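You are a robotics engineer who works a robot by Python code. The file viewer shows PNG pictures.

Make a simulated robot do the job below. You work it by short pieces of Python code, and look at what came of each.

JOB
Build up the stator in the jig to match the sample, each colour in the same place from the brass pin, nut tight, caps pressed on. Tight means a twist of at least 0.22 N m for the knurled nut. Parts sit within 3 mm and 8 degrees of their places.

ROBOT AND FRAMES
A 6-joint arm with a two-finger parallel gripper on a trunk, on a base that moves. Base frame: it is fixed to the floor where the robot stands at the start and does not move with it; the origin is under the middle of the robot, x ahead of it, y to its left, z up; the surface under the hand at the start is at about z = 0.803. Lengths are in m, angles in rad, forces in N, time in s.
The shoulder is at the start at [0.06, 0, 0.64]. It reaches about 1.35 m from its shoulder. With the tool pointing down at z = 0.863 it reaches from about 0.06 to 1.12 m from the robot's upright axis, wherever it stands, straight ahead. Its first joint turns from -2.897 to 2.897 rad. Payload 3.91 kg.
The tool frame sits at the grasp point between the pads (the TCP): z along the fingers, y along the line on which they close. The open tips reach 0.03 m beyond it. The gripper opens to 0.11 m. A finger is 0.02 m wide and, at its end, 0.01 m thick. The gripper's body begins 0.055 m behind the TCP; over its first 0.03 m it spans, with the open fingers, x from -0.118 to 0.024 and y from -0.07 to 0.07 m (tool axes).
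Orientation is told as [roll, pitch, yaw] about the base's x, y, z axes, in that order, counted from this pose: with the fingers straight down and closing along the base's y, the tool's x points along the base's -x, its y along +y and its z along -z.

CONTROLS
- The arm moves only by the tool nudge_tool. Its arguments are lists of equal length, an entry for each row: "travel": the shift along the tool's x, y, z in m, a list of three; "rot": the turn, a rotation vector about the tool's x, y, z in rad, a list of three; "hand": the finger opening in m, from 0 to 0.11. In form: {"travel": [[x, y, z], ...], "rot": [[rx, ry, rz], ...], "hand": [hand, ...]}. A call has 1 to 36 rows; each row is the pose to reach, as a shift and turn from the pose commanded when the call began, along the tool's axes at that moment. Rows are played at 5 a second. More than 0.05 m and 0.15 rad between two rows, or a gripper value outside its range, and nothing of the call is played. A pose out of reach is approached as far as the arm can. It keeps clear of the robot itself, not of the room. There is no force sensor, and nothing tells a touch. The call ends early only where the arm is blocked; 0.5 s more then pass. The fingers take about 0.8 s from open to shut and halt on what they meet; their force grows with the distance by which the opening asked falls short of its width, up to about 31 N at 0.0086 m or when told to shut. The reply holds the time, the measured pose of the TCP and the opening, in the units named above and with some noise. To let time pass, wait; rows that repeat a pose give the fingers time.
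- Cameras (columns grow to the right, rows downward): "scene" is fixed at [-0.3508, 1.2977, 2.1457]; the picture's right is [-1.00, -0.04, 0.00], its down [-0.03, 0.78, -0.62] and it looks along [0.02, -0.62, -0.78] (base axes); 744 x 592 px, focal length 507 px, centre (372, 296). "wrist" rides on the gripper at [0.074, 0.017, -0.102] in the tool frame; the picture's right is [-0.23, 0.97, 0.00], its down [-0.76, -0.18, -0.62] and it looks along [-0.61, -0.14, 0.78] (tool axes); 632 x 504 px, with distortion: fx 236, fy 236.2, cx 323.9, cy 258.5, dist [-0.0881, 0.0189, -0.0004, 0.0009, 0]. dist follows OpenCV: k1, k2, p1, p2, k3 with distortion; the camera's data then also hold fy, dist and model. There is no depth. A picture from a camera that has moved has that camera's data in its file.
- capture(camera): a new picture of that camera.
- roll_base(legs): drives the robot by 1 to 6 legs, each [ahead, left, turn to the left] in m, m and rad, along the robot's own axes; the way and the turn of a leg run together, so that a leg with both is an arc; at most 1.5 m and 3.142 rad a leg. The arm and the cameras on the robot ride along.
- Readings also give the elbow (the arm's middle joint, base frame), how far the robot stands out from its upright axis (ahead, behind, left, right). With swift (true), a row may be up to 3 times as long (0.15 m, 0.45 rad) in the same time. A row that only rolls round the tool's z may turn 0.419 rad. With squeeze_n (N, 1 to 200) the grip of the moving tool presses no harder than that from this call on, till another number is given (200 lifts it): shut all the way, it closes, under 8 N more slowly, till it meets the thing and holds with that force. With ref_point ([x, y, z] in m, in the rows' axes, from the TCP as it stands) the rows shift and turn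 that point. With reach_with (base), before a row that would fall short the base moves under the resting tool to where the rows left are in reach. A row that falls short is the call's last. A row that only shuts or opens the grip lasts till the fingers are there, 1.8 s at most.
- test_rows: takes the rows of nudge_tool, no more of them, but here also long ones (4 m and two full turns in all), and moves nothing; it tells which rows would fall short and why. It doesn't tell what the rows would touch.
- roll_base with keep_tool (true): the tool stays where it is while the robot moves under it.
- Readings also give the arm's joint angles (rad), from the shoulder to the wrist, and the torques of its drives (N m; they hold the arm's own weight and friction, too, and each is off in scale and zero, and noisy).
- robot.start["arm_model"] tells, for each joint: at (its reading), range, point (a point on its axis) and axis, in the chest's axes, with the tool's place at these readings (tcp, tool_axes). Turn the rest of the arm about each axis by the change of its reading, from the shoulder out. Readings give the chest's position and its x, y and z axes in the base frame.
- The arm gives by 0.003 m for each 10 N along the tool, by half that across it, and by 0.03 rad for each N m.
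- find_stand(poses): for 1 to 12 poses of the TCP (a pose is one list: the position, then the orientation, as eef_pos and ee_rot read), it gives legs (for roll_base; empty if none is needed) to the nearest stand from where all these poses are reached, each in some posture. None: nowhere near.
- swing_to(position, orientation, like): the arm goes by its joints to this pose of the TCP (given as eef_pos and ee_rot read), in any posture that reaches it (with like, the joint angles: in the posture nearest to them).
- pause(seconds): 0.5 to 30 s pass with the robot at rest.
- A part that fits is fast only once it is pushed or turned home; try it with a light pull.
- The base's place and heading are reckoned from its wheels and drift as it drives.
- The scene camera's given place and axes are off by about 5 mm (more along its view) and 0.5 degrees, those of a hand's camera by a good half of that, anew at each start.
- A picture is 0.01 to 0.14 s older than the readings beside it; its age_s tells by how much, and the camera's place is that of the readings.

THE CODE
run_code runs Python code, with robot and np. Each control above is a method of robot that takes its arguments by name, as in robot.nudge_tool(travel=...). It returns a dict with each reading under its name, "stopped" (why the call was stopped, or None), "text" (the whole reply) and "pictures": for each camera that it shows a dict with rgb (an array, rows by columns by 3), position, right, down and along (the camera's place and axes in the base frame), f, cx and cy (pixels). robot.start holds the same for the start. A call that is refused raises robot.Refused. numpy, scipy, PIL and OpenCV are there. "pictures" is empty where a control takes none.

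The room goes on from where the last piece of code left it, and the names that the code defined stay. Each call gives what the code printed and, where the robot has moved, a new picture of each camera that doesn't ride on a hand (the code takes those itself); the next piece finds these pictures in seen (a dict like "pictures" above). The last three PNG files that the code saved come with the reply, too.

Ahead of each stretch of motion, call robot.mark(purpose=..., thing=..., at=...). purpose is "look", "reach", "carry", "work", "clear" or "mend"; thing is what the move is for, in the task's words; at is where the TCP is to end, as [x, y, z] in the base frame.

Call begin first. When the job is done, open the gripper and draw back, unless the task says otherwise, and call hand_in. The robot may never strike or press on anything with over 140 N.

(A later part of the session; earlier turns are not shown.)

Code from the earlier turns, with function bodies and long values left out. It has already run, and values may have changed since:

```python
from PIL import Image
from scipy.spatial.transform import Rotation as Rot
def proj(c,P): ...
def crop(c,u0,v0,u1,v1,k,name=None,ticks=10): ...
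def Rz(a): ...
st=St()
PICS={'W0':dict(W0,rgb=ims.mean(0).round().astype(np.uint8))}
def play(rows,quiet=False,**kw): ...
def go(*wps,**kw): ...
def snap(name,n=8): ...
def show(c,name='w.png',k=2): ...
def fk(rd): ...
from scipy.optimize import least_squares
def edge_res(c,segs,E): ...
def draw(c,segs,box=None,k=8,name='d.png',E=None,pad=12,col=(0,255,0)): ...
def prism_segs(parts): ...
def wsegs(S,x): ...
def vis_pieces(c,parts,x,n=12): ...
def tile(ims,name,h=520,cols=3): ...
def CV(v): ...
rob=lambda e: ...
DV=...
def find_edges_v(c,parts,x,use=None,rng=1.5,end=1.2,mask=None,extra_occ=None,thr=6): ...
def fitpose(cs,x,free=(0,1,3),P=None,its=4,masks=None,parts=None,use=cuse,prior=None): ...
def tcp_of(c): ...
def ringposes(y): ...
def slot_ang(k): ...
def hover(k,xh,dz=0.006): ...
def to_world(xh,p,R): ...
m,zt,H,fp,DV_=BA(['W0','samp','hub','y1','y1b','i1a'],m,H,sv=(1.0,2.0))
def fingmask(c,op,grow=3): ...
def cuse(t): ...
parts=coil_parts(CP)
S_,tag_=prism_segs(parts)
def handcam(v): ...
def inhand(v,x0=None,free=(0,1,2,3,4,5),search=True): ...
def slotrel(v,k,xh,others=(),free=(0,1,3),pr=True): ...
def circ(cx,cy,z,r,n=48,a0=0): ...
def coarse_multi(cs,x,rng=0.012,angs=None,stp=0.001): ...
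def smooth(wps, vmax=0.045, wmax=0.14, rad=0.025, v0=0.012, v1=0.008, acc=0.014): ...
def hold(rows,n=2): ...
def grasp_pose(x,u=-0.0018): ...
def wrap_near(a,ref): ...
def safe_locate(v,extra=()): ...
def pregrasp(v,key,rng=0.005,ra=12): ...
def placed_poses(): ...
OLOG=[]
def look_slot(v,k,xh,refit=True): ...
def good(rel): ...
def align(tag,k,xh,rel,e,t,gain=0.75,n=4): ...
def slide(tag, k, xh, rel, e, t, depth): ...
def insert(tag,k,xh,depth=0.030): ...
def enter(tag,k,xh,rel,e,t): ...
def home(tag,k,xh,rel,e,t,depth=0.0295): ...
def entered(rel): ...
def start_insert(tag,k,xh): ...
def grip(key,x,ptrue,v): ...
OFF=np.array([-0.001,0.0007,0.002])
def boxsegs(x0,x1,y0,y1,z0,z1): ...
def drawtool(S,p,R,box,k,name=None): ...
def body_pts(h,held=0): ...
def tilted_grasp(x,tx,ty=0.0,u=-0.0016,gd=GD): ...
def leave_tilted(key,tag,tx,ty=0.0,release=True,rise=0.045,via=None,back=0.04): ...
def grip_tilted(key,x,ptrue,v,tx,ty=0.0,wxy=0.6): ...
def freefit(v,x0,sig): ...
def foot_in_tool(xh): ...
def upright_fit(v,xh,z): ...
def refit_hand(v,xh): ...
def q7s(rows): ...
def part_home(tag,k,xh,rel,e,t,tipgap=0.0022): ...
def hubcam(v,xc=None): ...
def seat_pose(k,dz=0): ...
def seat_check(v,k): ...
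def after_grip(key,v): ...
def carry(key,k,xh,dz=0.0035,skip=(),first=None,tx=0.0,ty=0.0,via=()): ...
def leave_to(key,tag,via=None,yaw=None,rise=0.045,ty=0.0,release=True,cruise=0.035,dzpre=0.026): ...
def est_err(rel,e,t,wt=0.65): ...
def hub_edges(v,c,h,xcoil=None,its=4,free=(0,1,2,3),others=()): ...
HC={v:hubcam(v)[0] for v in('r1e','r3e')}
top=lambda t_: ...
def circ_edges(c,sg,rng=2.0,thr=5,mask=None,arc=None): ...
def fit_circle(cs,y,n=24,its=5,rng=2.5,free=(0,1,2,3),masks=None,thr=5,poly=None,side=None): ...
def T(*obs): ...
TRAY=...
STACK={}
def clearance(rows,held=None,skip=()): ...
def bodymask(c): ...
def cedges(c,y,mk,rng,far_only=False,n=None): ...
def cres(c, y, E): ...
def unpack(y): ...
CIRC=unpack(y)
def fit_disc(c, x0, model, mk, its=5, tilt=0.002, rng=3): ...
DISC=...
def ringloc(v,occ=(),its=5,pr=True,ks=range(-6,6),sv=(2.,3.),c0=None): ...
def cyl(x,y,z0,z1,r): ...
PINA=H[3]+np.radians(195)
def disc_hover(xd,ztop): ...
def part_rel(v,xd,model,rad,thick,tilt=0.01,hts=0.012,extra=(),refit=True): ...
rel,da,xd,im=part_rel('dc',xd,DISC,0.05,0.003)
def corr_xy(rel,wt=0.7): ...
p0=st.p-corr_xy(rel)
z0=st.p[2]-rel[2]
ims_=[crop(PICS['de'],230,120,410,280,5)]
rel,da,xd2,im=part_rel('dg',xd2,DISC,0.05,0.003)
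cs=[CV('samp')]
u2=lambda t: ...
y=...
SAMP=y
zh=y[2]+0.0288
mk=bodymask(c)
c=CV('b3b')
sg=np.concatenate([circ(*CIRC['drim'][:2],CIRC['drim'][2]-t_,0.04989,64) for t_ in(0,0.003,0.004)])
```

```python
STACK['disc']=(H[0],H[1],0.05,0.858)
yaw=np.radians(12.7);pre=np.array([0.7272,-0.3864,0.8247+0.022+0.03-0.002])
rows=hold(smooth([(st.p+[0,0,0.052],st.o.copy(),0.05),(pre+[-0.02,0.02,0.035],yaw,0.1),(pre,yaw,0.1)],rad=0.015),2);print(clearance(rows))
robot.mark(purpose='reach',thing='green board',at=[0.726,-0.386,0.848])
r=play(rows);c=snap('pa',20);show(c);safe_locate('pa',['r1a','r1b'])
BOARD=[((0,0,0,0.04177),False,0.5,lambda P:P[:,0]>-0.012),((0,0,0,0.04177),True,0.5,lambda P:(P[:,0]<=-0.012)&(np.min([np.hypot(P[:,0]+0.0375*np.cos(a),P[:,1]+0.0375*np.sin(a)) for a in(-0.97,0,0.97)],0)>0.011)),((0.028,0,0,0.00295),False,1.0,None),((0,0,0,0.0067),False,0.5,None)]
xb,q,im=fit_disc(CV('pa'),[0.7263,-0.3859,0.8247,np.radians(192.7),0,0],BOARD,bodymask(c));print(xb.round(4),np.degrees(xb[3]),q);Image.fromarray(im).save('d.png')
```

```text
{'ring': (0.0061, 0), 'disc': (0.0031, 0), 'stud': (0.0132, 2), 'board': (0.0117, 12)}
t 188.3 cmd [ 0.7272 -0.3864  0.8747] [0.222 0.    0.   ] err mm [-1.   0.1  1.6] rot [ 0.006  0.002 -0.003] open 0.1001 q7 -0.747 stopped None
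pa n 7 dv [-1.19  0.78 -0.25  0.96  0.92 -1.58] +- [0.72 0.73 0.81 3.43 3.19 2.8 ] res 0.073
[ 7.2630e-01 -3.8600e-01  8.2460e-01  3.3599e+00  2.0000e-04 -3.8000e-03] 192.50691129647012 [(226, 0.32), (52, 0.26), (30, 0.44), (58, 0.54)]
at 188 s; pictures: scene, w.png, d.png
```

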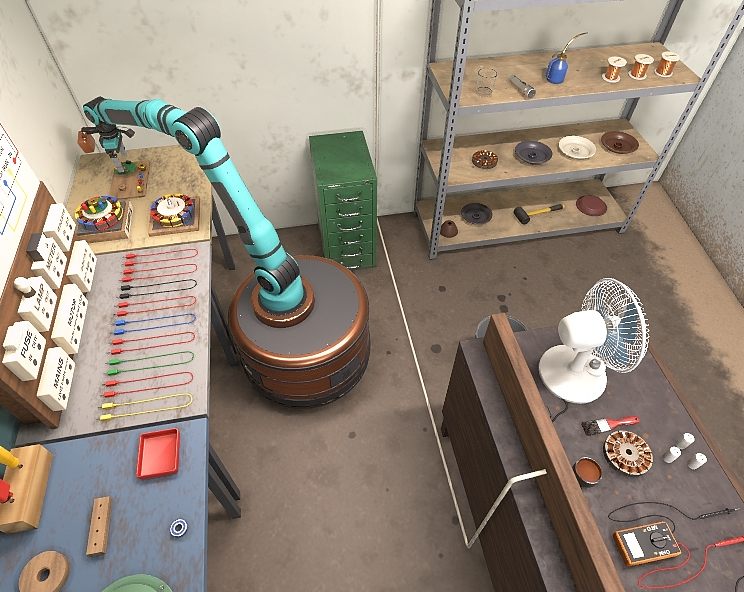

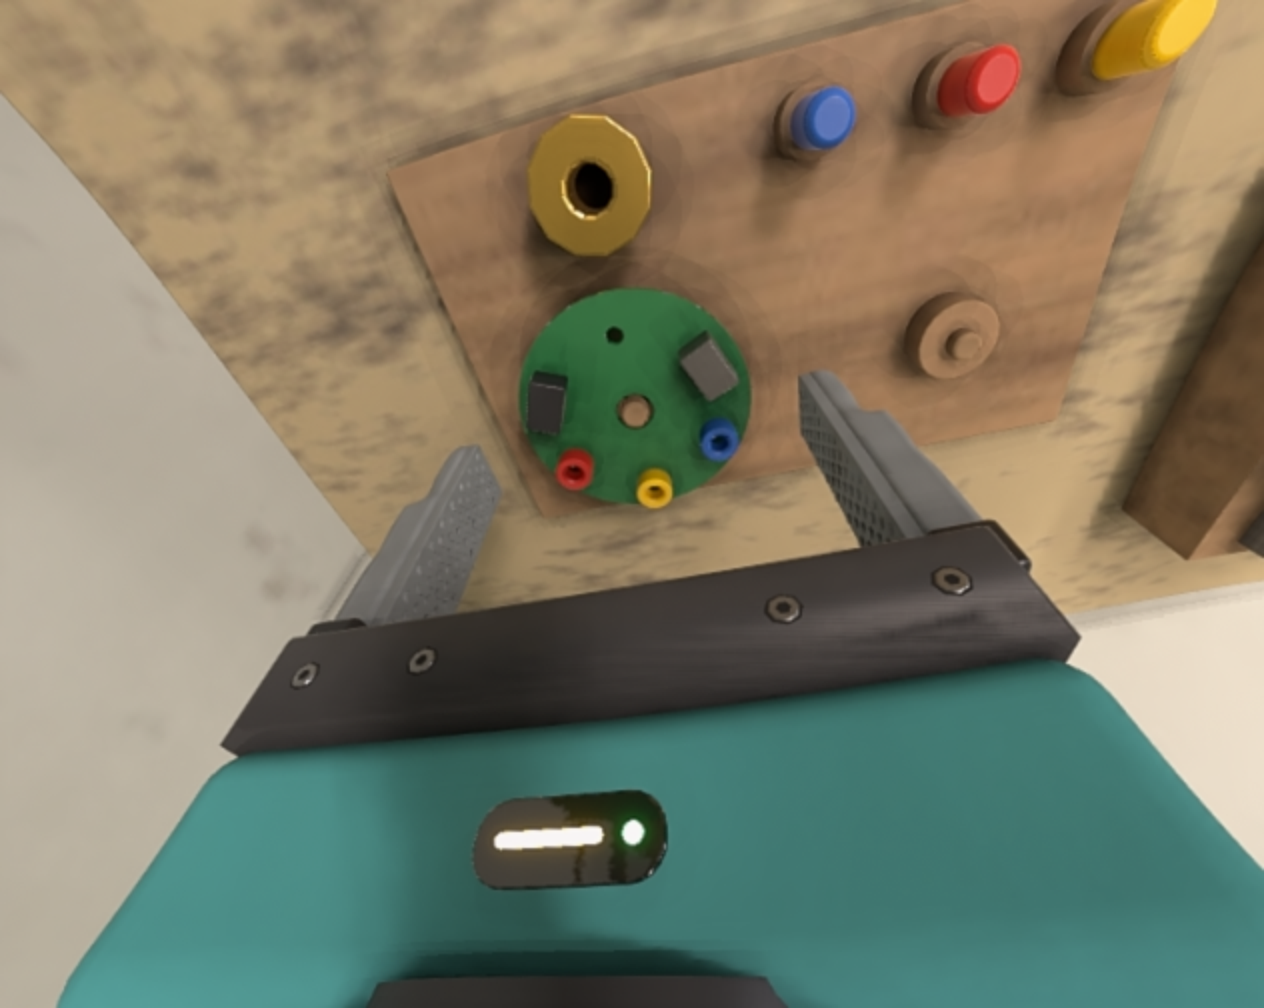

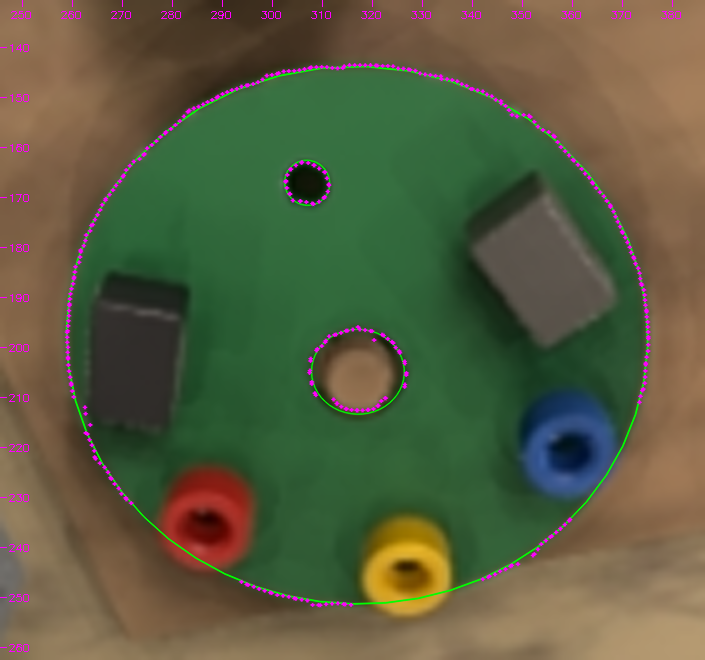

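```python
pt,_=tcp_of(CV('pa'));d=pt-st.p;print(d*1e3);d[:2]=0.7*d[:2]+0.3*OFF[:2];d[2]=0.0032
yaw=xb[3]-np.pi;tg=np.r_[xb[:2],0.8247-0.007+0.03]-d
r=go(dict(p=tg+[0,0,0.012],yaw=yaw,h=0.096,v=0.016),dict(p=tg+[0,0,0.003],h=0.094),dict(p=tg,h=0.093),dict(n=1),dict(h=0.0))
snap('pb',20)
BOARD[3]=((0,0,0,0.0067),False,0.5,lambda P:P[:,0]>-0.003)
xb,q,im=fit_disc(handcam('pb'),[0,0,-0.023,np.pi,0,0],BOARD,bodymask(PICS['pb']),tilt=0.004);print(((xb-[0,0,0,np.pi,0,0])*1e3).round(2),q);Image.fromarray(im).save('d.png')
```

```text
[-3.27390751  1.26828512  3.43824339]
t 190.6 cmd [ 0.7289 -0.3871  0.8445] [0.218 0.    0.   ] err mm [-0.4  0.7  1.9] rot [0.001 0.    0.001] open 0.0829 q7 -0.742 stopped None
[ -1.97   0.12 -24.4    1.62  -0.48 -12.96] [(191, 0.44), (62, 0.13), (37, 0.52), (40, 0.4)]
at 191 s; pictures: scene, d.png
```

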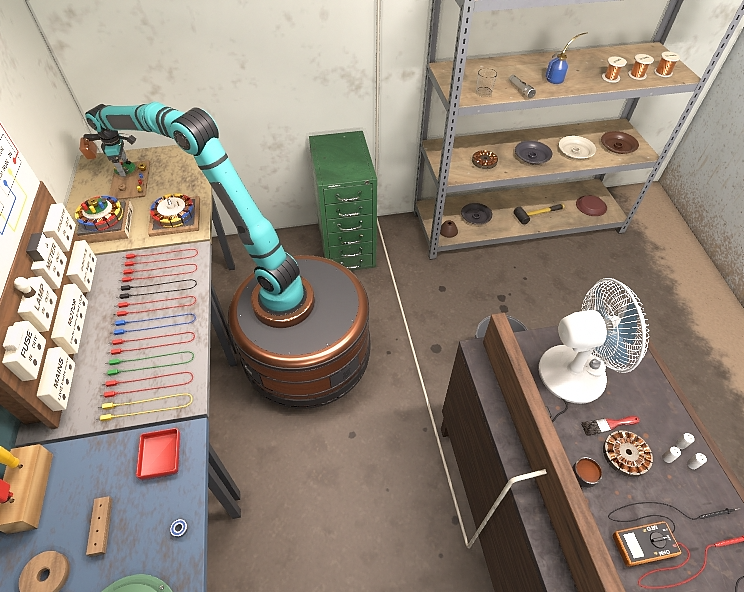

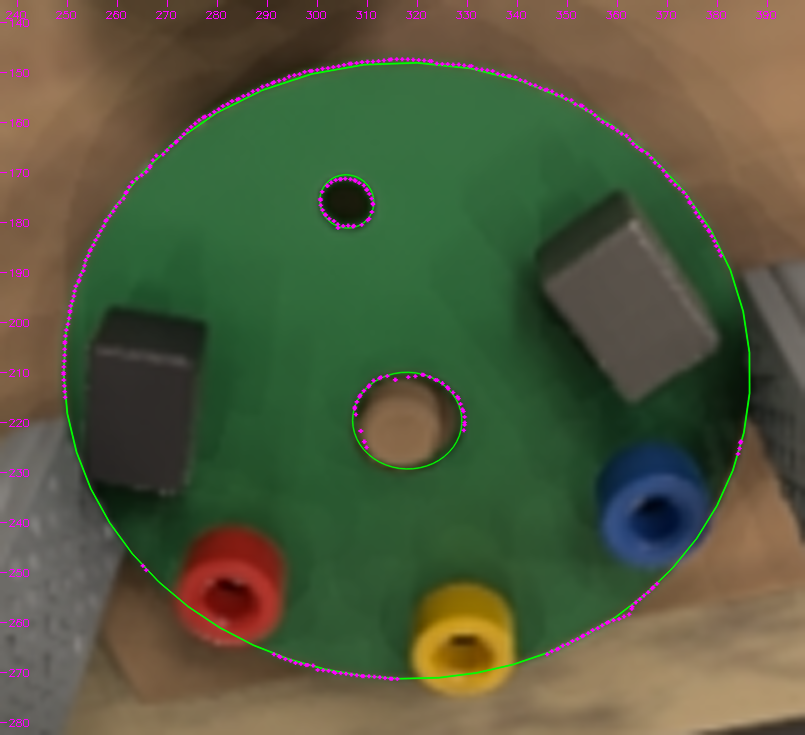

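```python
def mkboard(t): return [((0,0,-t,0.04177),False,0.5,lambda P:P[:,0]>0.027),((0,0,0,0.04177),True,0.5,lambda P:(np.min([np.hypot(P[:,0]+0.0375*np.cos(a),P[:,1]+0.0375*np.sin(a)) for a in(-0.97,0,0.97)],0)>0.011)),((0.028,0,0,0.00295),False,1.0,None),((0,0,0,0.0067),False,0.5,lambda P:P[:,0]>-0.003)]
for t_ in(0.002,0.0025,0.003):
    x_,q,im=fit_disc(handcam('pb'),[-0.002,0,-0.024,np.pi,0,0],mkboard(t_),bodymask(PICS['pb']),tilt=0.02);print(t_,((x_-[0,0,0,np.pi,0,0])*1e3).round(2),q)
BT=0.0025;BOARD=mkboard(BT)
xb,q,im=fit_disc(handcam('pb'),[-0.002,0,-0.024,np.pi,0,0],BOARD,bodymask(PICS['pb']),tilt=0.002);print(((xb-[0,0,0,np.pi,0,0])*1e3).round(2),q)
def boardcam(c,x):
    R=Rot.from_rotvec([x[4],x[5],0]).as_matrix()@Rz(x[3]);d=dict(c);d.update(position=R.T@(c['position']-x[:3]),right=R.T@c['right'],down=R.T@c['down'],along=R.T@c['along']);return d
BC={'pb':boardcam(handcam('pb'),xb)}
x0=np.array([0.7263,-0.3859,0.8247,np.radians(192.6),0,0])
for v in('pa','y4a','y4b','da'): BC[v]=boardcam(CV(v),x0)
o=[];SOCK={}
for nm,a in(('R',0.97),('Y',0),('B',-0.97)):
    y_=np.array([-0.032*np.cos(a),0.032*np.sin(a),0.007,0.0062,0.003])
    for it in range(6):
        Es=[(cedges(c,y_[:4],bodymask(PICS[v]),2.5 if it<3 else 1.2,far_only=True)[0],cedges(c,y_[[0,1,2,4]],bodymask(PICS[v]),2 if it<3 else 1.2)[0]) for v,c in BC.items()]
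        s=least_squares(lambda d:np.concatenate([np.r_[rob(cres(c,(y_+d*1e-3)[:4],a_)/0.3),rob(cres(c,(y_+d*1e-3)[[0,1,2,4]],b_)/0.3)] for c,(a_,b_) in zip(BC.values(),Es)]),np.zeros(5));y_=y_+s.x*1e-3
    SOCK[nm]=y_;print(nm,(y_*1e3).round(2),np.hypot(*y_[:2]).round(4),np.degrees(np.arctan2(y_[1],-y_[0])).round(1))
for v in('pb','y4a'):
    o.append(draw(BC[v],np.concatenate([circ(*y_[:4],24) for y_ in SOCK.values()]+[circ(*y_[[0,1,2,4]],24) for y_ in SOCK.values()]+[circ(y_[0],y_[1],0,y_[3],24) for y_ in SOCK.values()]),k=8,name=None))
tile(o,'d.png',h=450,cols=1)
```

```text
0.002 [ -1.73  -0.04 -24.55   0.31   3.03 -11.75] [(136, 0.22), (113, 0.12), (34, 0.42), (42, 0.87)]
0.0025 [ -1.65  -0.1  -24.61  -1.16   4.36 -11.11] [(135, 0.21), (111, 0.13), (34, 0.36), (42, 0.95)]
0.003 [ -1.57  -0.18 -24.7   -3.1    5.86 -11.4 ] [(134, 0.18), (112, 0.13), (34, 0.28), (40, 1.02)]
[-1.740e+00 -1.000e-02 -2.433e+01 -3.200e-01  9.200e-01 -3.340e+00] [(136, 0.24), (106, 0.14), (36, 0.3), (42, 0.97)]
R [-15.96  27.5    7.26   7.14   3.21] 0.0318 59.9
Y [-31.63  -0.1    7.57   7.     3.39] 0.0316 -0.2
B [-15.94 -27.69   7.32   7.08   3.22] 0.032 -60.1
at 191 s; pictures: d.png
```

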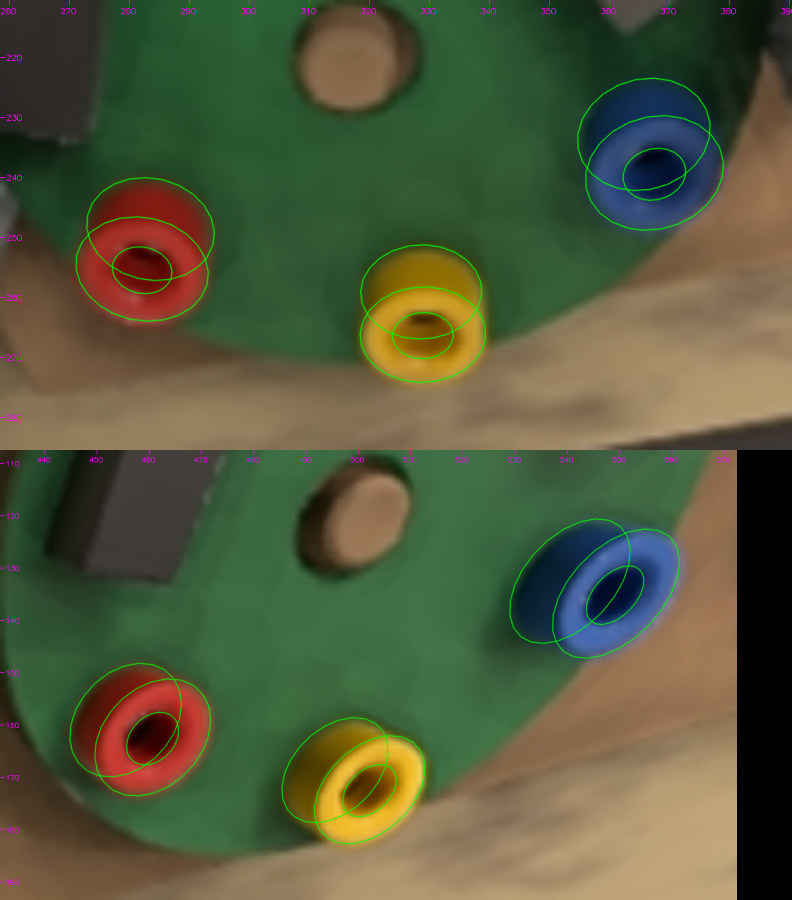

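```python
TRAY.pop('board')
p,yaw=disc_hover(xb,H[2]+0.036+BT+0.0035);p=p+np.array([0.0004,-0.0007,0])
rows=hold(smooth([(st.p+[0,0,0.05],st.o.copy(),0),(np.r_[p[:2]+[0.075,-0.07],0.935],yaw,0),(p+[0,0,0.014],yaw,0),(p,yaw,0)],v0=0.006,v1=0.004,rad=0.02),2);print(clearance(rows,held=(0.042,0.027,0.083)))
robot.mark(purpose='carry',thing='green board',at=(p-[0,0,0.023]).round(4).tolist())
r=play(rows);c=snap('pc',20);show(c)
DISCOCC=[(None,cyl(H[0],H[1],H[2],H[2]+0.004,0.0508))]
rel,da,xb,im=part_rel('pc',xb,BOARD,0.042,BT,tilt=0.03,extra=DISCOCC);Image.fromarray(im).save('d.png')
```

```text
{'nut': (0.0117, 1), 'stud': (0.0015, 12), 'pin': (0.0105, 12)}
t 194.4 cmd [ 0.4518 -0.125   0.9175] [0.22 0.   0.  ] err mm [-1.6 -0.4  2.9] rot [ 0.001 -0.002 -0.001] open 0.0829 q7 -0.531 stopped None
pc ring dv [-0.28  1.9  -0.99 -1.52  0.22 -0.19] 869 0.38
  in hand [ -1.66  -0.1  -24.82  -3.07   1.31 -12.71] [(135, 0.16), (108, 0.16), (34, 0.4), (47, 0.74)]
  underside from hub centre (mm) [-0.62 -1.21 40.01] turn (mrad) -5.7 tilt [-14.5  -4.4] true-cmd [-2.22  0.23  3.6 ] [2.77, -4.38, -2.41, -23.0, -0.14, -0.44, 0.15]
at 194 s; pictures: scene, w.png, d.png
```

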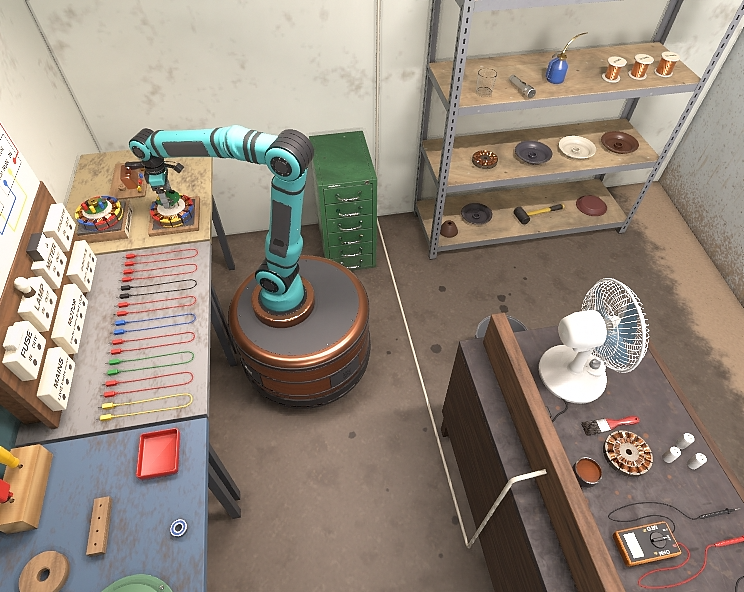

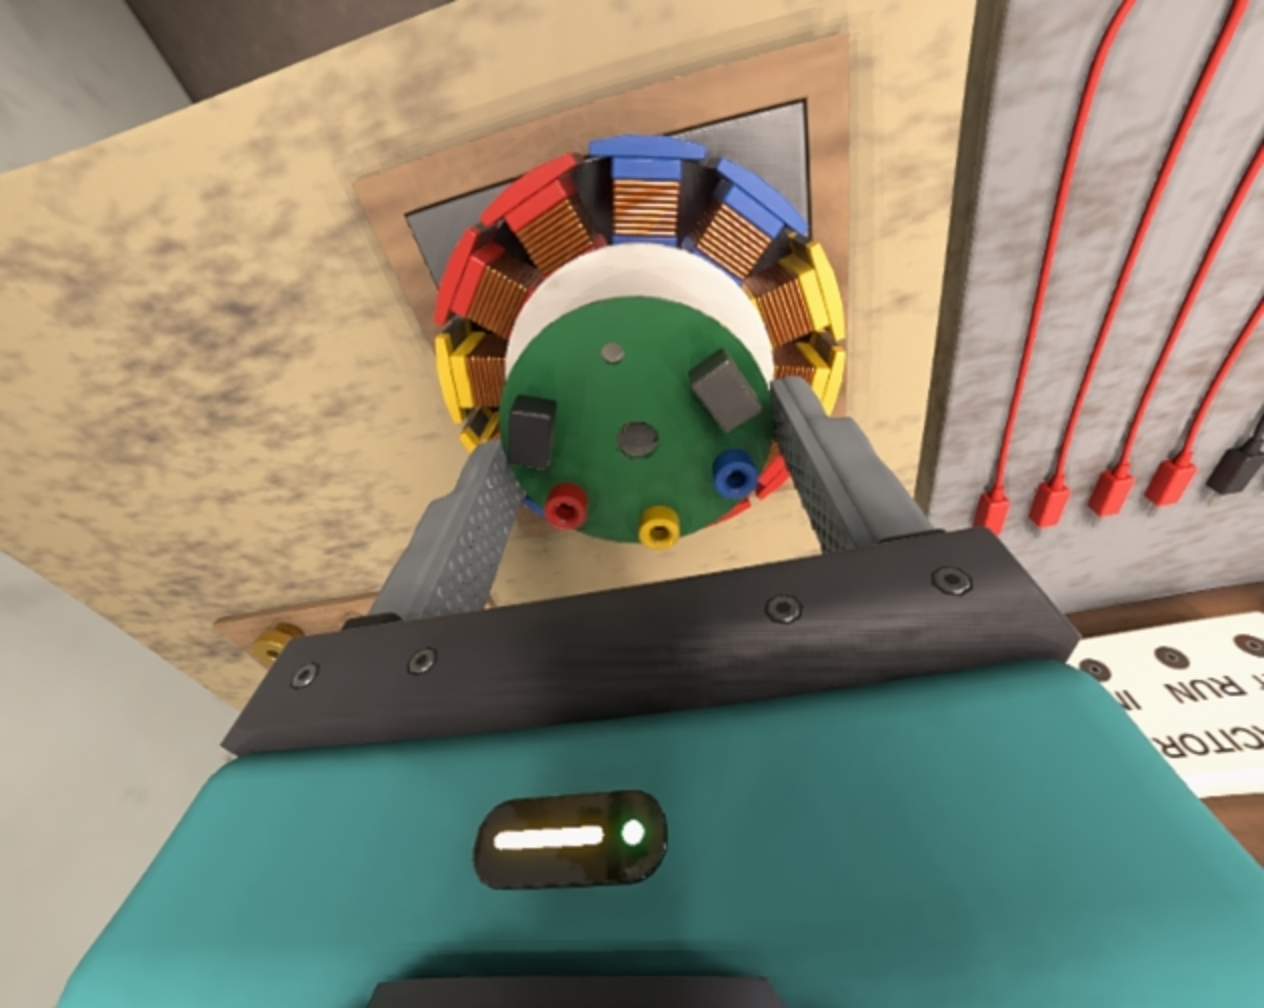

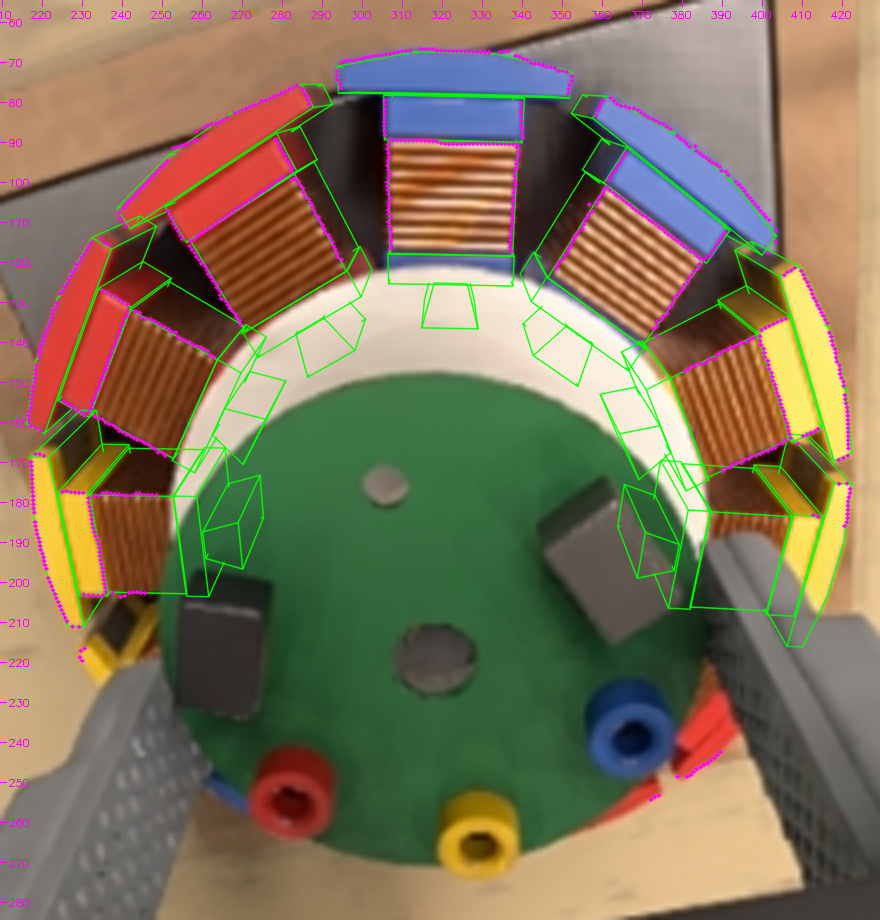

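```python
OFF=np.array([-0.0013,0.0007,0.003])
p0=st.p-corr_xy(rel);z0=st.p[2]-rel[2]
go(dict(p=np.r_[p0[:2],z0+0.0375],yaw=st.o[0]-da*0.7,v=0.003),dict(p=np.r_[p0[:2],z0+0.031],v=0.0022),dict(n=1),quiet=True)
snap('pd',12);rel,da,xb2,im=part_rel('pd',xb,BOARD,0.042,BT,tilt=0.03,extra=DISCOCC);Image.fromarray(crop(PICS['pd'],240,135,400,285,6)).save('d.png')
```

```text
pd ring dv [-0.4   0.49  0.95 -0.32 -0.51 -1.85] 1006 0.39
  in hand [ -1.65  -0.09 -24.74  -0.4   -0.19  -8.58] [(135, 0.13), (102, 0.22), (34, 0.42), (43, 1.13)]
  underside from hub centre (mm) [ 0.69 -0.16 30.67] turn (mrad) 5.3 tilt [-8.8 -0.9] true-cmd [-1.2   0.26  3.18] [1.86, -4.8, -2.16, -22.92, -0.11, -0.48, 0.17]
at 196 s; pictures: scene, d.png
```

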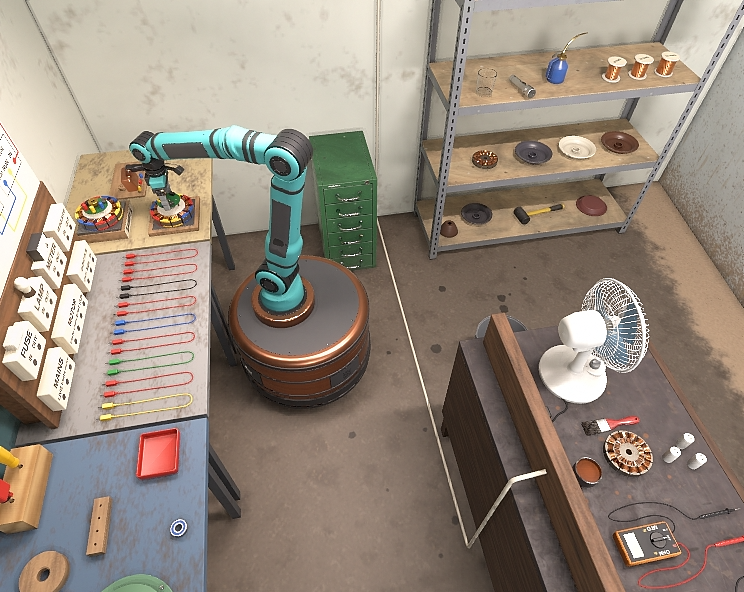

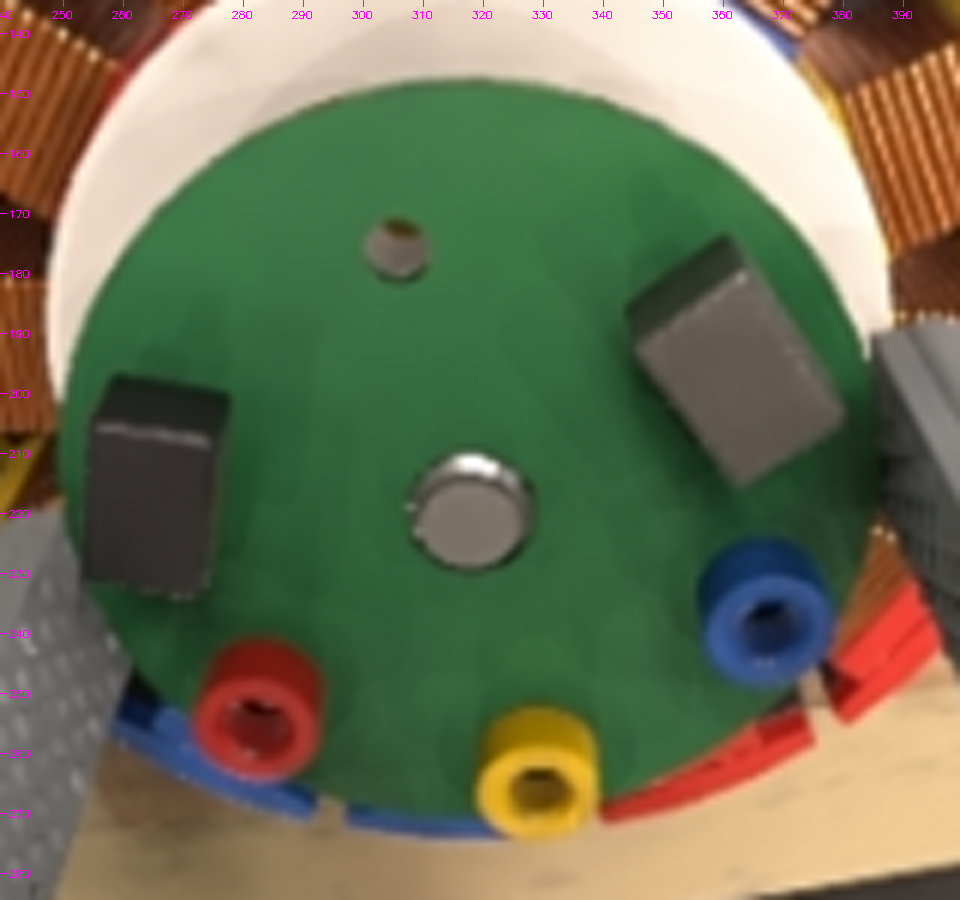

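```python
go(dict(p=st.p-np.r_[rel[:2]*0.6,0.0075],yaw=st.o[0]-0.002,v=0.0025),dict(n=1),quiet=True)
snap('pe',12);rel,da,xb2,im=part_rel('pe',xb,BOARD,0.042,BT,tilt=0.05,extra=DISCOCC);ims_=[crop(PICS['pe'],240,135,400,285,5)]
if rel[2]<0.0245 and abs(xb2[5]-xb[5])<0.015:
    go(dict(p=st.p-np.r_[rel[:2]*0.5,rel[2]-0.016+0.0012],v=0.004),dict(n=2),quiet=True)
    snap('pf',12);rel,da,xb2,im=part_rel('pf',xb,BOARD,0.042,BT,tilt=0.05,extra=DISCOCC);ims_.append(crop(PICS['pf'],240,135,400,285,5))
tile(ims_,'d.png',h=700)
```

```text
pe ring dv [-0.35  0.7  -0.11 -1.67 -0.04 -1.66] 1054 0.37
  in hand [ -1.7   -0.04 -24.19   1.41   7.68  -3.21] [(135, 0.17), (106, 0.21), (35, 0.35), (36, 0.53)]
  underside from hub centre (mm) [ 0.78 -0.49 23.27] turn (mrad) 7.2 tilt [-1.9 -7.2] true-cmd [-0.63 -0.23  2.74] [2.82, -4.86, -2.4, -22.18, -0.08, -0.49, 0.16]
pf ring dv [-0.54  1.14  1.47 -1.78 -0.02 -0.77] 1127 0.41
  in hand [ -1.65  -0.12 -24.51  -2.43   4.52 -20.82] [(135, 0.15), (114, 0.18), (33, 0.5), (41, 0.4)]
  underside from hub centre (mm) [-0.27 -0.08 16.19] turn (mrad) 3.2 tilt [-23.2  -6.3] true-cmd [-1.48  0.06  4.46] [2.3, -1.68, -2.2, -18.67, -0.16, -0.16, 0.2]
at 198 s; pictures: scene, d.png
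```

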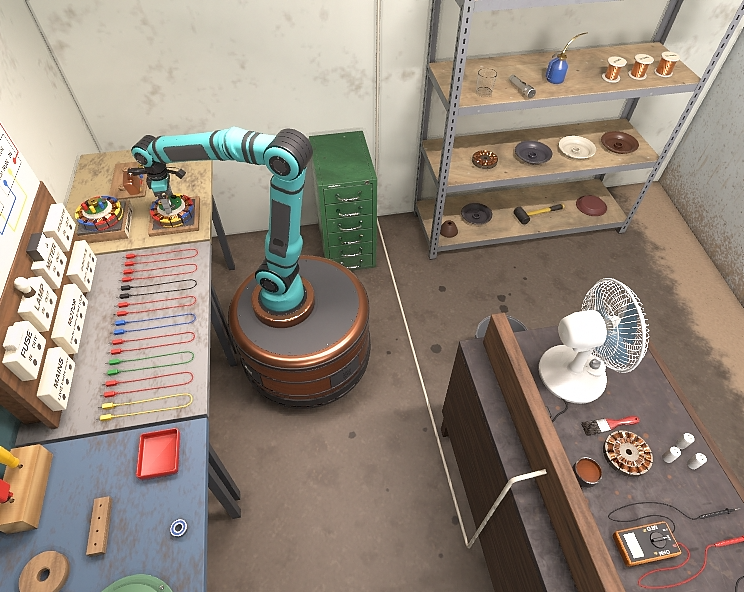

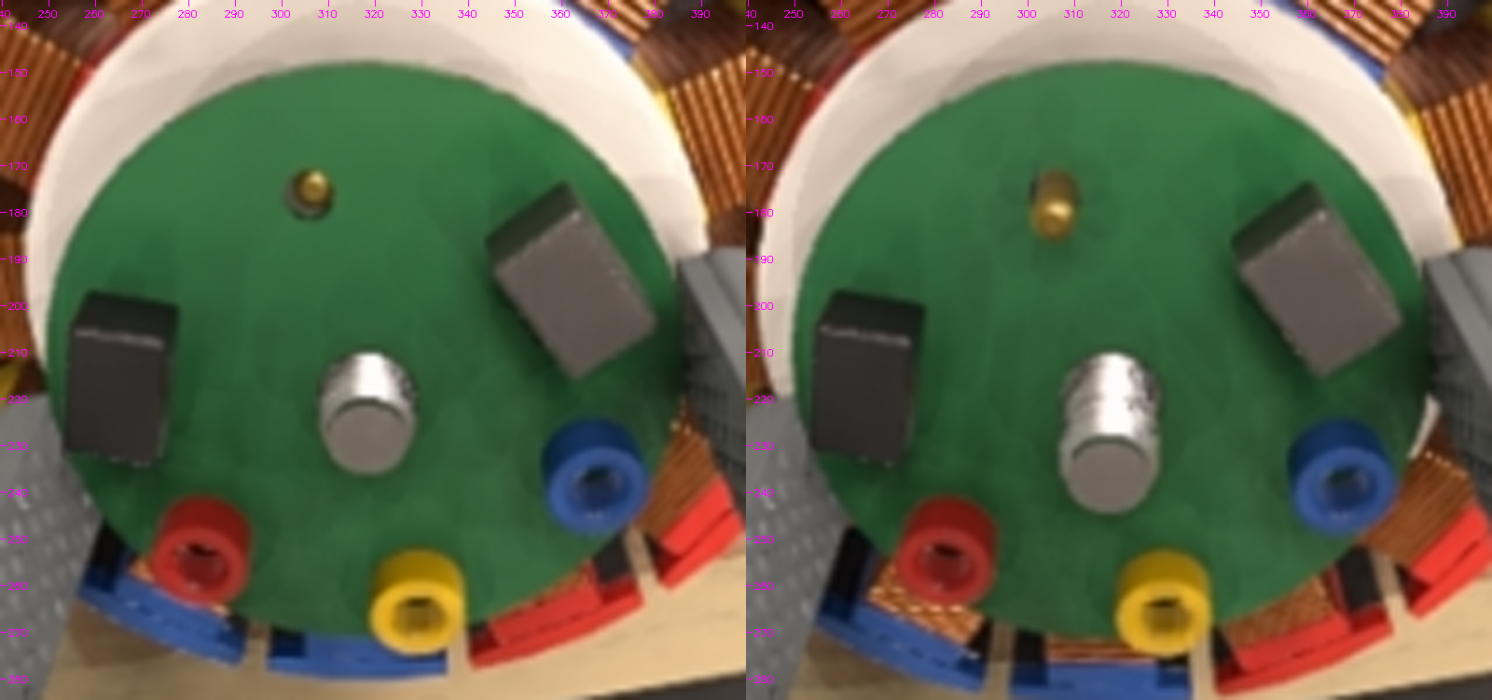

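```python
robot.mark(purpose='clear',thing='green board',at=(st.p+[0,0,0.04]).round(4).tolist())
go(dict(h=0.095),dict(n=1),quiet=True)
snap('pg',16);rel,da,xb2,im=part_rel('pg',xb2,BOARD,0.042,BT,tilt=0.003,extra=DISCOCC);BPOSE=np.r_[H[:2]+rel[:2],H[2]+rel[2]+BT,PINA+da]
def ngon(ap,n=12,a0=0): return [(ap/np.cos(np.pi/n)*np.cos(a0+(i+0.5)*2*np.pi/n),ap/np.cos(np.pi/n)*np.sin(a0+(i+0.5)*2*np.pi/n)) for i in range(n)]
NP=dict(ap=0.0165,hk=0.010,ap2=0.0145,ht=0.021,ri=0.0063)
def nut_parts(P): return [(ngon(P['ap']),-P['hk'],0),(ngon(P['ap2']),-P['ht'],-P['hk'])]
nuse=lambda t:t[0]==0 and t[1]=='top'
vs=['pa','da','r1a','r1b','b1a','b1b'];best=None
for a in np.radians(np.arange(0,30,5)):
    x_,Es,q=fitpose([CV(v) for v in vs],[0.6573,-0.3963,0.8314,a],free=(0,1,2,3),parts=nut_parts(NP),use=nuse,its=5)
    if best is None or q[1]<best[1][1]: best=(x_,q)
xn=best[0]
for it in range(4):
    Es=[find_edges_v(CV(v),nut_parts(NP),xn,nuse,rng=1.5) for v in vs]
    def f(d):
        S,_=prism_segs(nut_parts(dict(NP,ap=NP['ap']+d[4]*1e-3)));return np.concatenate([rob(edge_res(CV(v),wsegs(S,xn+d[:4]*[1e-3,1e-3,1e-3,0.02]),E)/0.3) for v,E in zip(vs,Es)])
    s=least_squares(f,np.zeros(5));xn=xn+s.x[:4]*[1e-3,1e-3,1e-3,0.02];NP['ap']+=s.x[4]*1e-3
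print(xn.round(4),np.degrees(xn[3]),NP,np.median(abs(s.fun)))
for v in('dc','dd','pc'): DV[v]=np.zeros(6)
o=[];o2=[]
for v,c in(('da',CV('da')),('samp',CV('samp')),('r1e',HC['r1e']),('r4a',CV('r4a')),('b1a',CV('b1a'))):
    pc=vis_pieces(c,nut_parts(NP),xn);uv=proj(c,pc).reshape(-1,2);box=[max(0,int(uv[:,0].min())-6),max(0,int(uv[:,1].min())-6),min(632,int(uv[:,0].max())+6),int(uv[:,1].max())+6]
    o.append(draw(c,pc,box=box,k=10,name=None));o2.append(crop(c,*box,10))
tile(o+o2,'d.png',h=380,cols=5)
```

```text
pg ring dv [-0.14  0.65  0.33 -3.42 -0.72 -1.68] 1136 0.42
  in hand [ -1.64   0.16 -21.08  -3.62  -3.52 -32.02] [(136, 0.2), (174, 0.23), (37, 0.3), (39, 0.53)]
  underside from hub centre (mm) [-0.41 -0.02 16.6 ] turn (mrad) 1.6 tilt [-33.4  -1. ] true-cmd [-1.53 -0.16  1.43] [2.52, -5.0, -2.19, -22.54, -0.09, -0.29, 0.16]
[ 0.6573 -0.3965  0.832   0.4813] 27.574733664134502 {'ap': np.float64(0.01637462606848625), 'hk': 0.01, 'ap2': 0.0145, 'ht': 0.021, 'ri': 0.0063} 0.5571850353686707
at 199 s; pictures: scene
```

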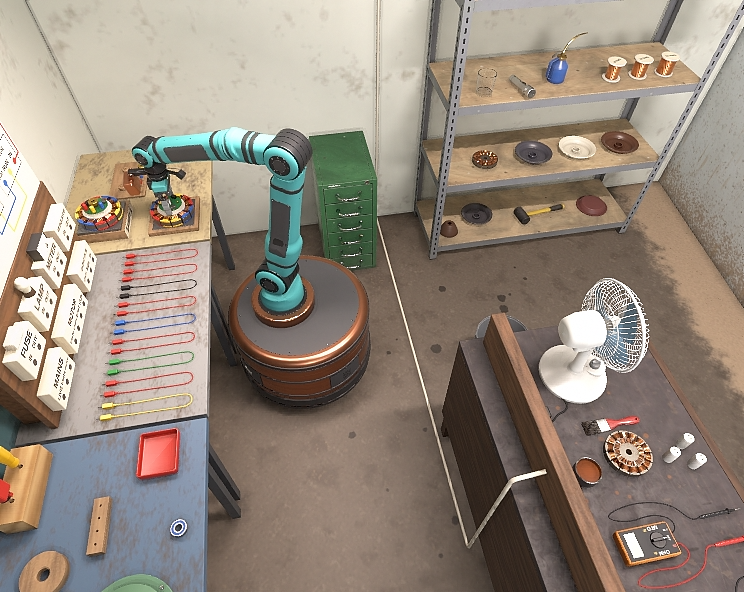

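```python
tile(o+o2,'d.png',h=300,cols=5)
ims_=[]
for v,x0,tl in(('pg',xb2,0.05),('pg',np.r_[xb2[:4],0,0],0.0003)):
    x_,q,im=fit_disc(handcam(v),x0,BOARD,bodymask(PICS[v]),tilt=tl,rng=2);print(((x_-[0,0,0,np.pi,0,0])*1e3).round(2),q);ims_.append(im)
tile(ims_,'c0.png',h=700)
```

```text
[ -1.56   0.2  -21.22  -0.34 -18.21 -43.66] [(136, 0.2), (178, 0.17), (38, 0.27), (40, 0.58)]
[ -1.71   0.22 -21.55  -3.55  -0.    -0.13] [(136, 0.2), (121, 0.24), (37, 0.43), (41, 0.87)]
at 199 s; pictures: d.png, c0.png
```

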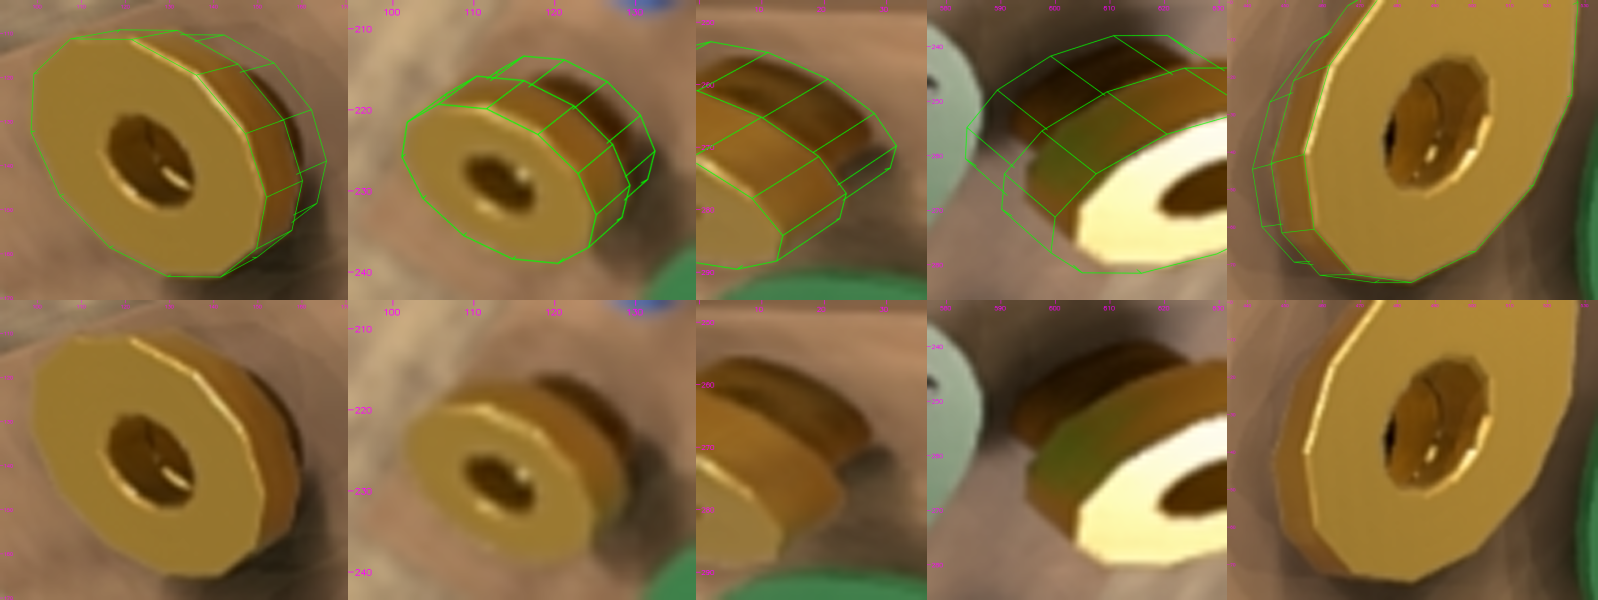

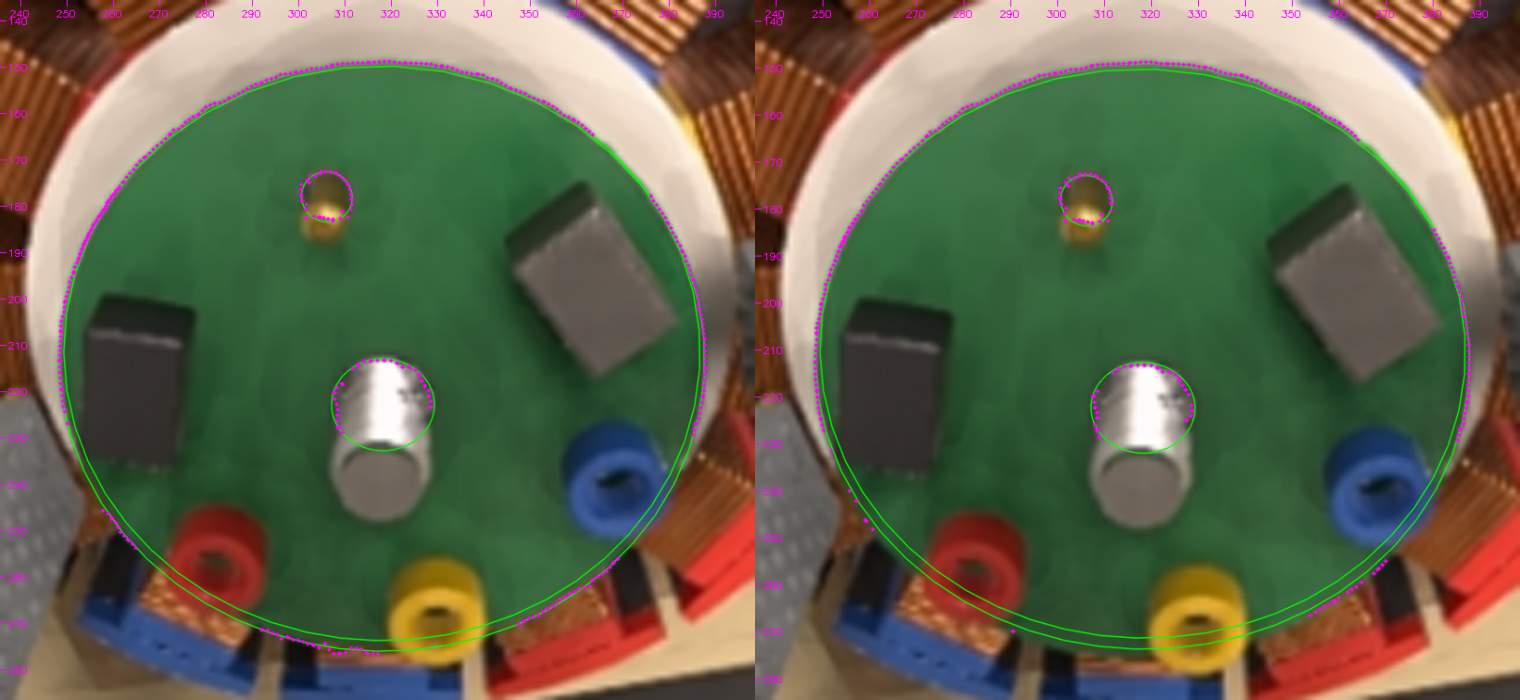

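```python
c=CV('samp');best=None
for a in np.radians(np.arange(0,30,5)):
  for z_ in(0.922,0.927):
    x_,Es,q=fitpose([c],[SAMP[0],SAMP[1],z_,a],free=(0,1,2,3),parts=nut_parts(NP),use=nuse,its=6,prior=(np.array([SAMP[0],SAMP[1],z_,a]),np.array([.0002,.0002,1,1])))
    if best is None or q[1]<best[1][1]: best=(x_,q)
print('sample nut top',best[0].round(4),best[1],'above board',round((best[0][2]-0.9059)*1e3,1))
# collar
cs=[CV('da'),CV('samp'),HC['r1e']];res=[]
for ht in(0.019,0.020,0.021,0.022,0.023):
    P=dict(NP,hk=0.009,ht=ht,ap2=0.012)
    for it in range(4):
        Es=[find_edges_v(c_,nut_parts(P),xn,lambda t:t[0]==1 and t[1]=='bot',rng=2,end=0.5) for c_ in cs]
        s=least_squares(lambda d:np.concatenate([rob(edge_res(c_,wsegs(prism_segs(nut_parts(dict(P,ap2=P['ap2']+d[0]*1e-3)))[0],xn),E)/0.3) for c_,E in zip(cs,Es)]),[0.]);P['ap2']+=s.x[0]*1e-3
    print(ht,round(P['ap2'],4),len(s.fun),np.median(abs(s.fun)).round(2))
print('tray top',[T(('da',a_),('samp',b_))[0].round(4) for a_,b_ in(((378,28.5),(169.7,133.5)),)])
# caps on the tray
CAP={}
vs=['pa','da','r1a','r1b']
for nm,xy in(('B',(0.6412,-0.3362)),('R',(0.632,-0.2975)),('Y',(0.6235,-0.2585))):
    y_=np.array([*xy,0.834,0.0065])
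    for it in range(6):
        Es=[cedges(CV(v),y_,bodymask(PICS[v]),3 if it<3 else 1.3,far_only=True)[0] for v in vs]
        s=least_squares(lambda d:np.concatenate([rob(cres(CV(v),y_+d*1e-3,E)/0.3) for v,E in zip(vs,Es)]+[d/5]),np.zeros(4));y_=y_+s.x*1e-3
    CAP[nm]=y_;print(nm,y_.round(4),np.median(abs(s.fun)).round(2))
o=[]
for c_,box in((CV('pa'),[375,0,620,95]),(HC['r1e'],[35,250,155,295]),(CV('da'),[190,45,370,130])):
    o.append(draw(c_,np.concatenate([circ(y_[0],y_[1],z_,y_[3],24) for y_ in CAP.values() for z_ in(y_[2],y_[2]-0.016)]),box=box,k=6,name=None))
tile(o,'d.png',h=400,cols=1)
```

```text
sample nut top [ 0.6904 -0.0628  0.9288 -0.0419] (115, 0.13) above board 22.9
0.019 0.0124 76 1.03
0.02 0.0119 88 0.82
0.021 0.0113 84 0.84
0.022 0.0107 80 0.67
0.023 0.01 76 0.86
tray top [array([ 0.6017, -0.2367,  0.8073])]
B [ 0.6416 -0.3355  0.8327  0.0064] 0.48
R [ 0.632  -0.2968  0.8345  0.0053] 0.85
Y [ 0.624  -0.2578  0.8337  0.0064] 0.33
at 199 s; pictures: d.png
```

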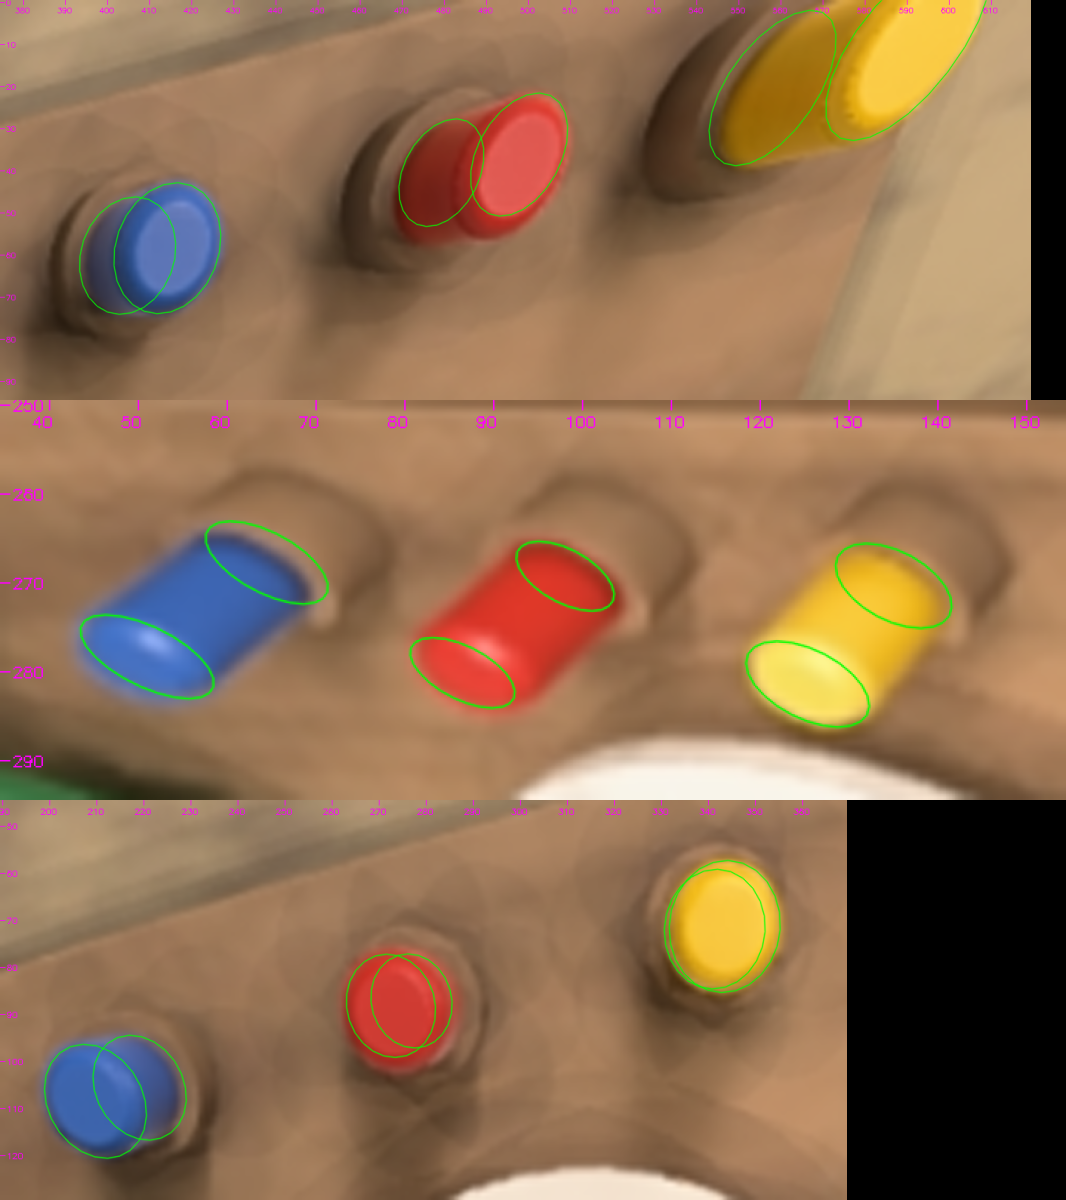

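```python
NP.update(hk=0.009,ht=0.023,ap2=0.0102);NPARTS=nut_parts(NP)
STACK['board']=(H[0],H[1],0.042,0.8805)
yaw=xn[3]+np.pi/2;pre=np.array([xn[0]+0.001,xn[1]-0.0005,0.832+0.017+0.03-0.002])
rows=hold(smooth([(st.p+[0,0,0.042],st.o.copy(),0.095),(pre+[-0.015,0.02,0.035],yaw,0.052),(pre,yaw,0.05)],rad=0.012),2);print(clearance(rows))
robot.mark(purpose='reach',thing='knurled nut',at=[0.657,-0.3965,0.852])
r=play(rows);c=snap('na',20);show(c);safe_locate('na',['r1a','r1b'])
x_,Es,q=fitpose([CV('na')],xn,free=(0,1,3),parts=NPARTS,use=nuse,its=6,masks=[fingmask(c,0.05)]);print(x_.round(4),q,fitpose([CV('na')],x_,free=(0,1,2,3),parts=NPARTS,use=nuse,masks=[fingmask(c,0.05)])[0].round(4));xn=x_
draw(CV('na'),vis_pieces(CV('na'),NPARTS,xn),k=10,E=Es[0]);
```

```text
{'disc': (0.0122, 0), 'board': (0.0055, 0), 'stud': (0.0115, 4)}
t 203.0 cmd [ 0.6583 -0.397   0.877 ] [2.052 0.    0.   ] err mm [-0.6  0.1  0.2] rot [ 0.002  0.005 -0.002] open 0.0502 q7 -2.641 stopped None
na n 164 dv [-0.96  2.16  0.08 -0.92 -1.12 -1.52] +- [0.13 0.26 0.16 1.3  0.31 0.31] res 0.075
[ 0.6571 -0.3959  0.832   0.4718] (115, 0.96) [ 0.6565 -0.3937  0.8264  0.4841]
at 203 s; pictures: scene, w.png, d.png
```

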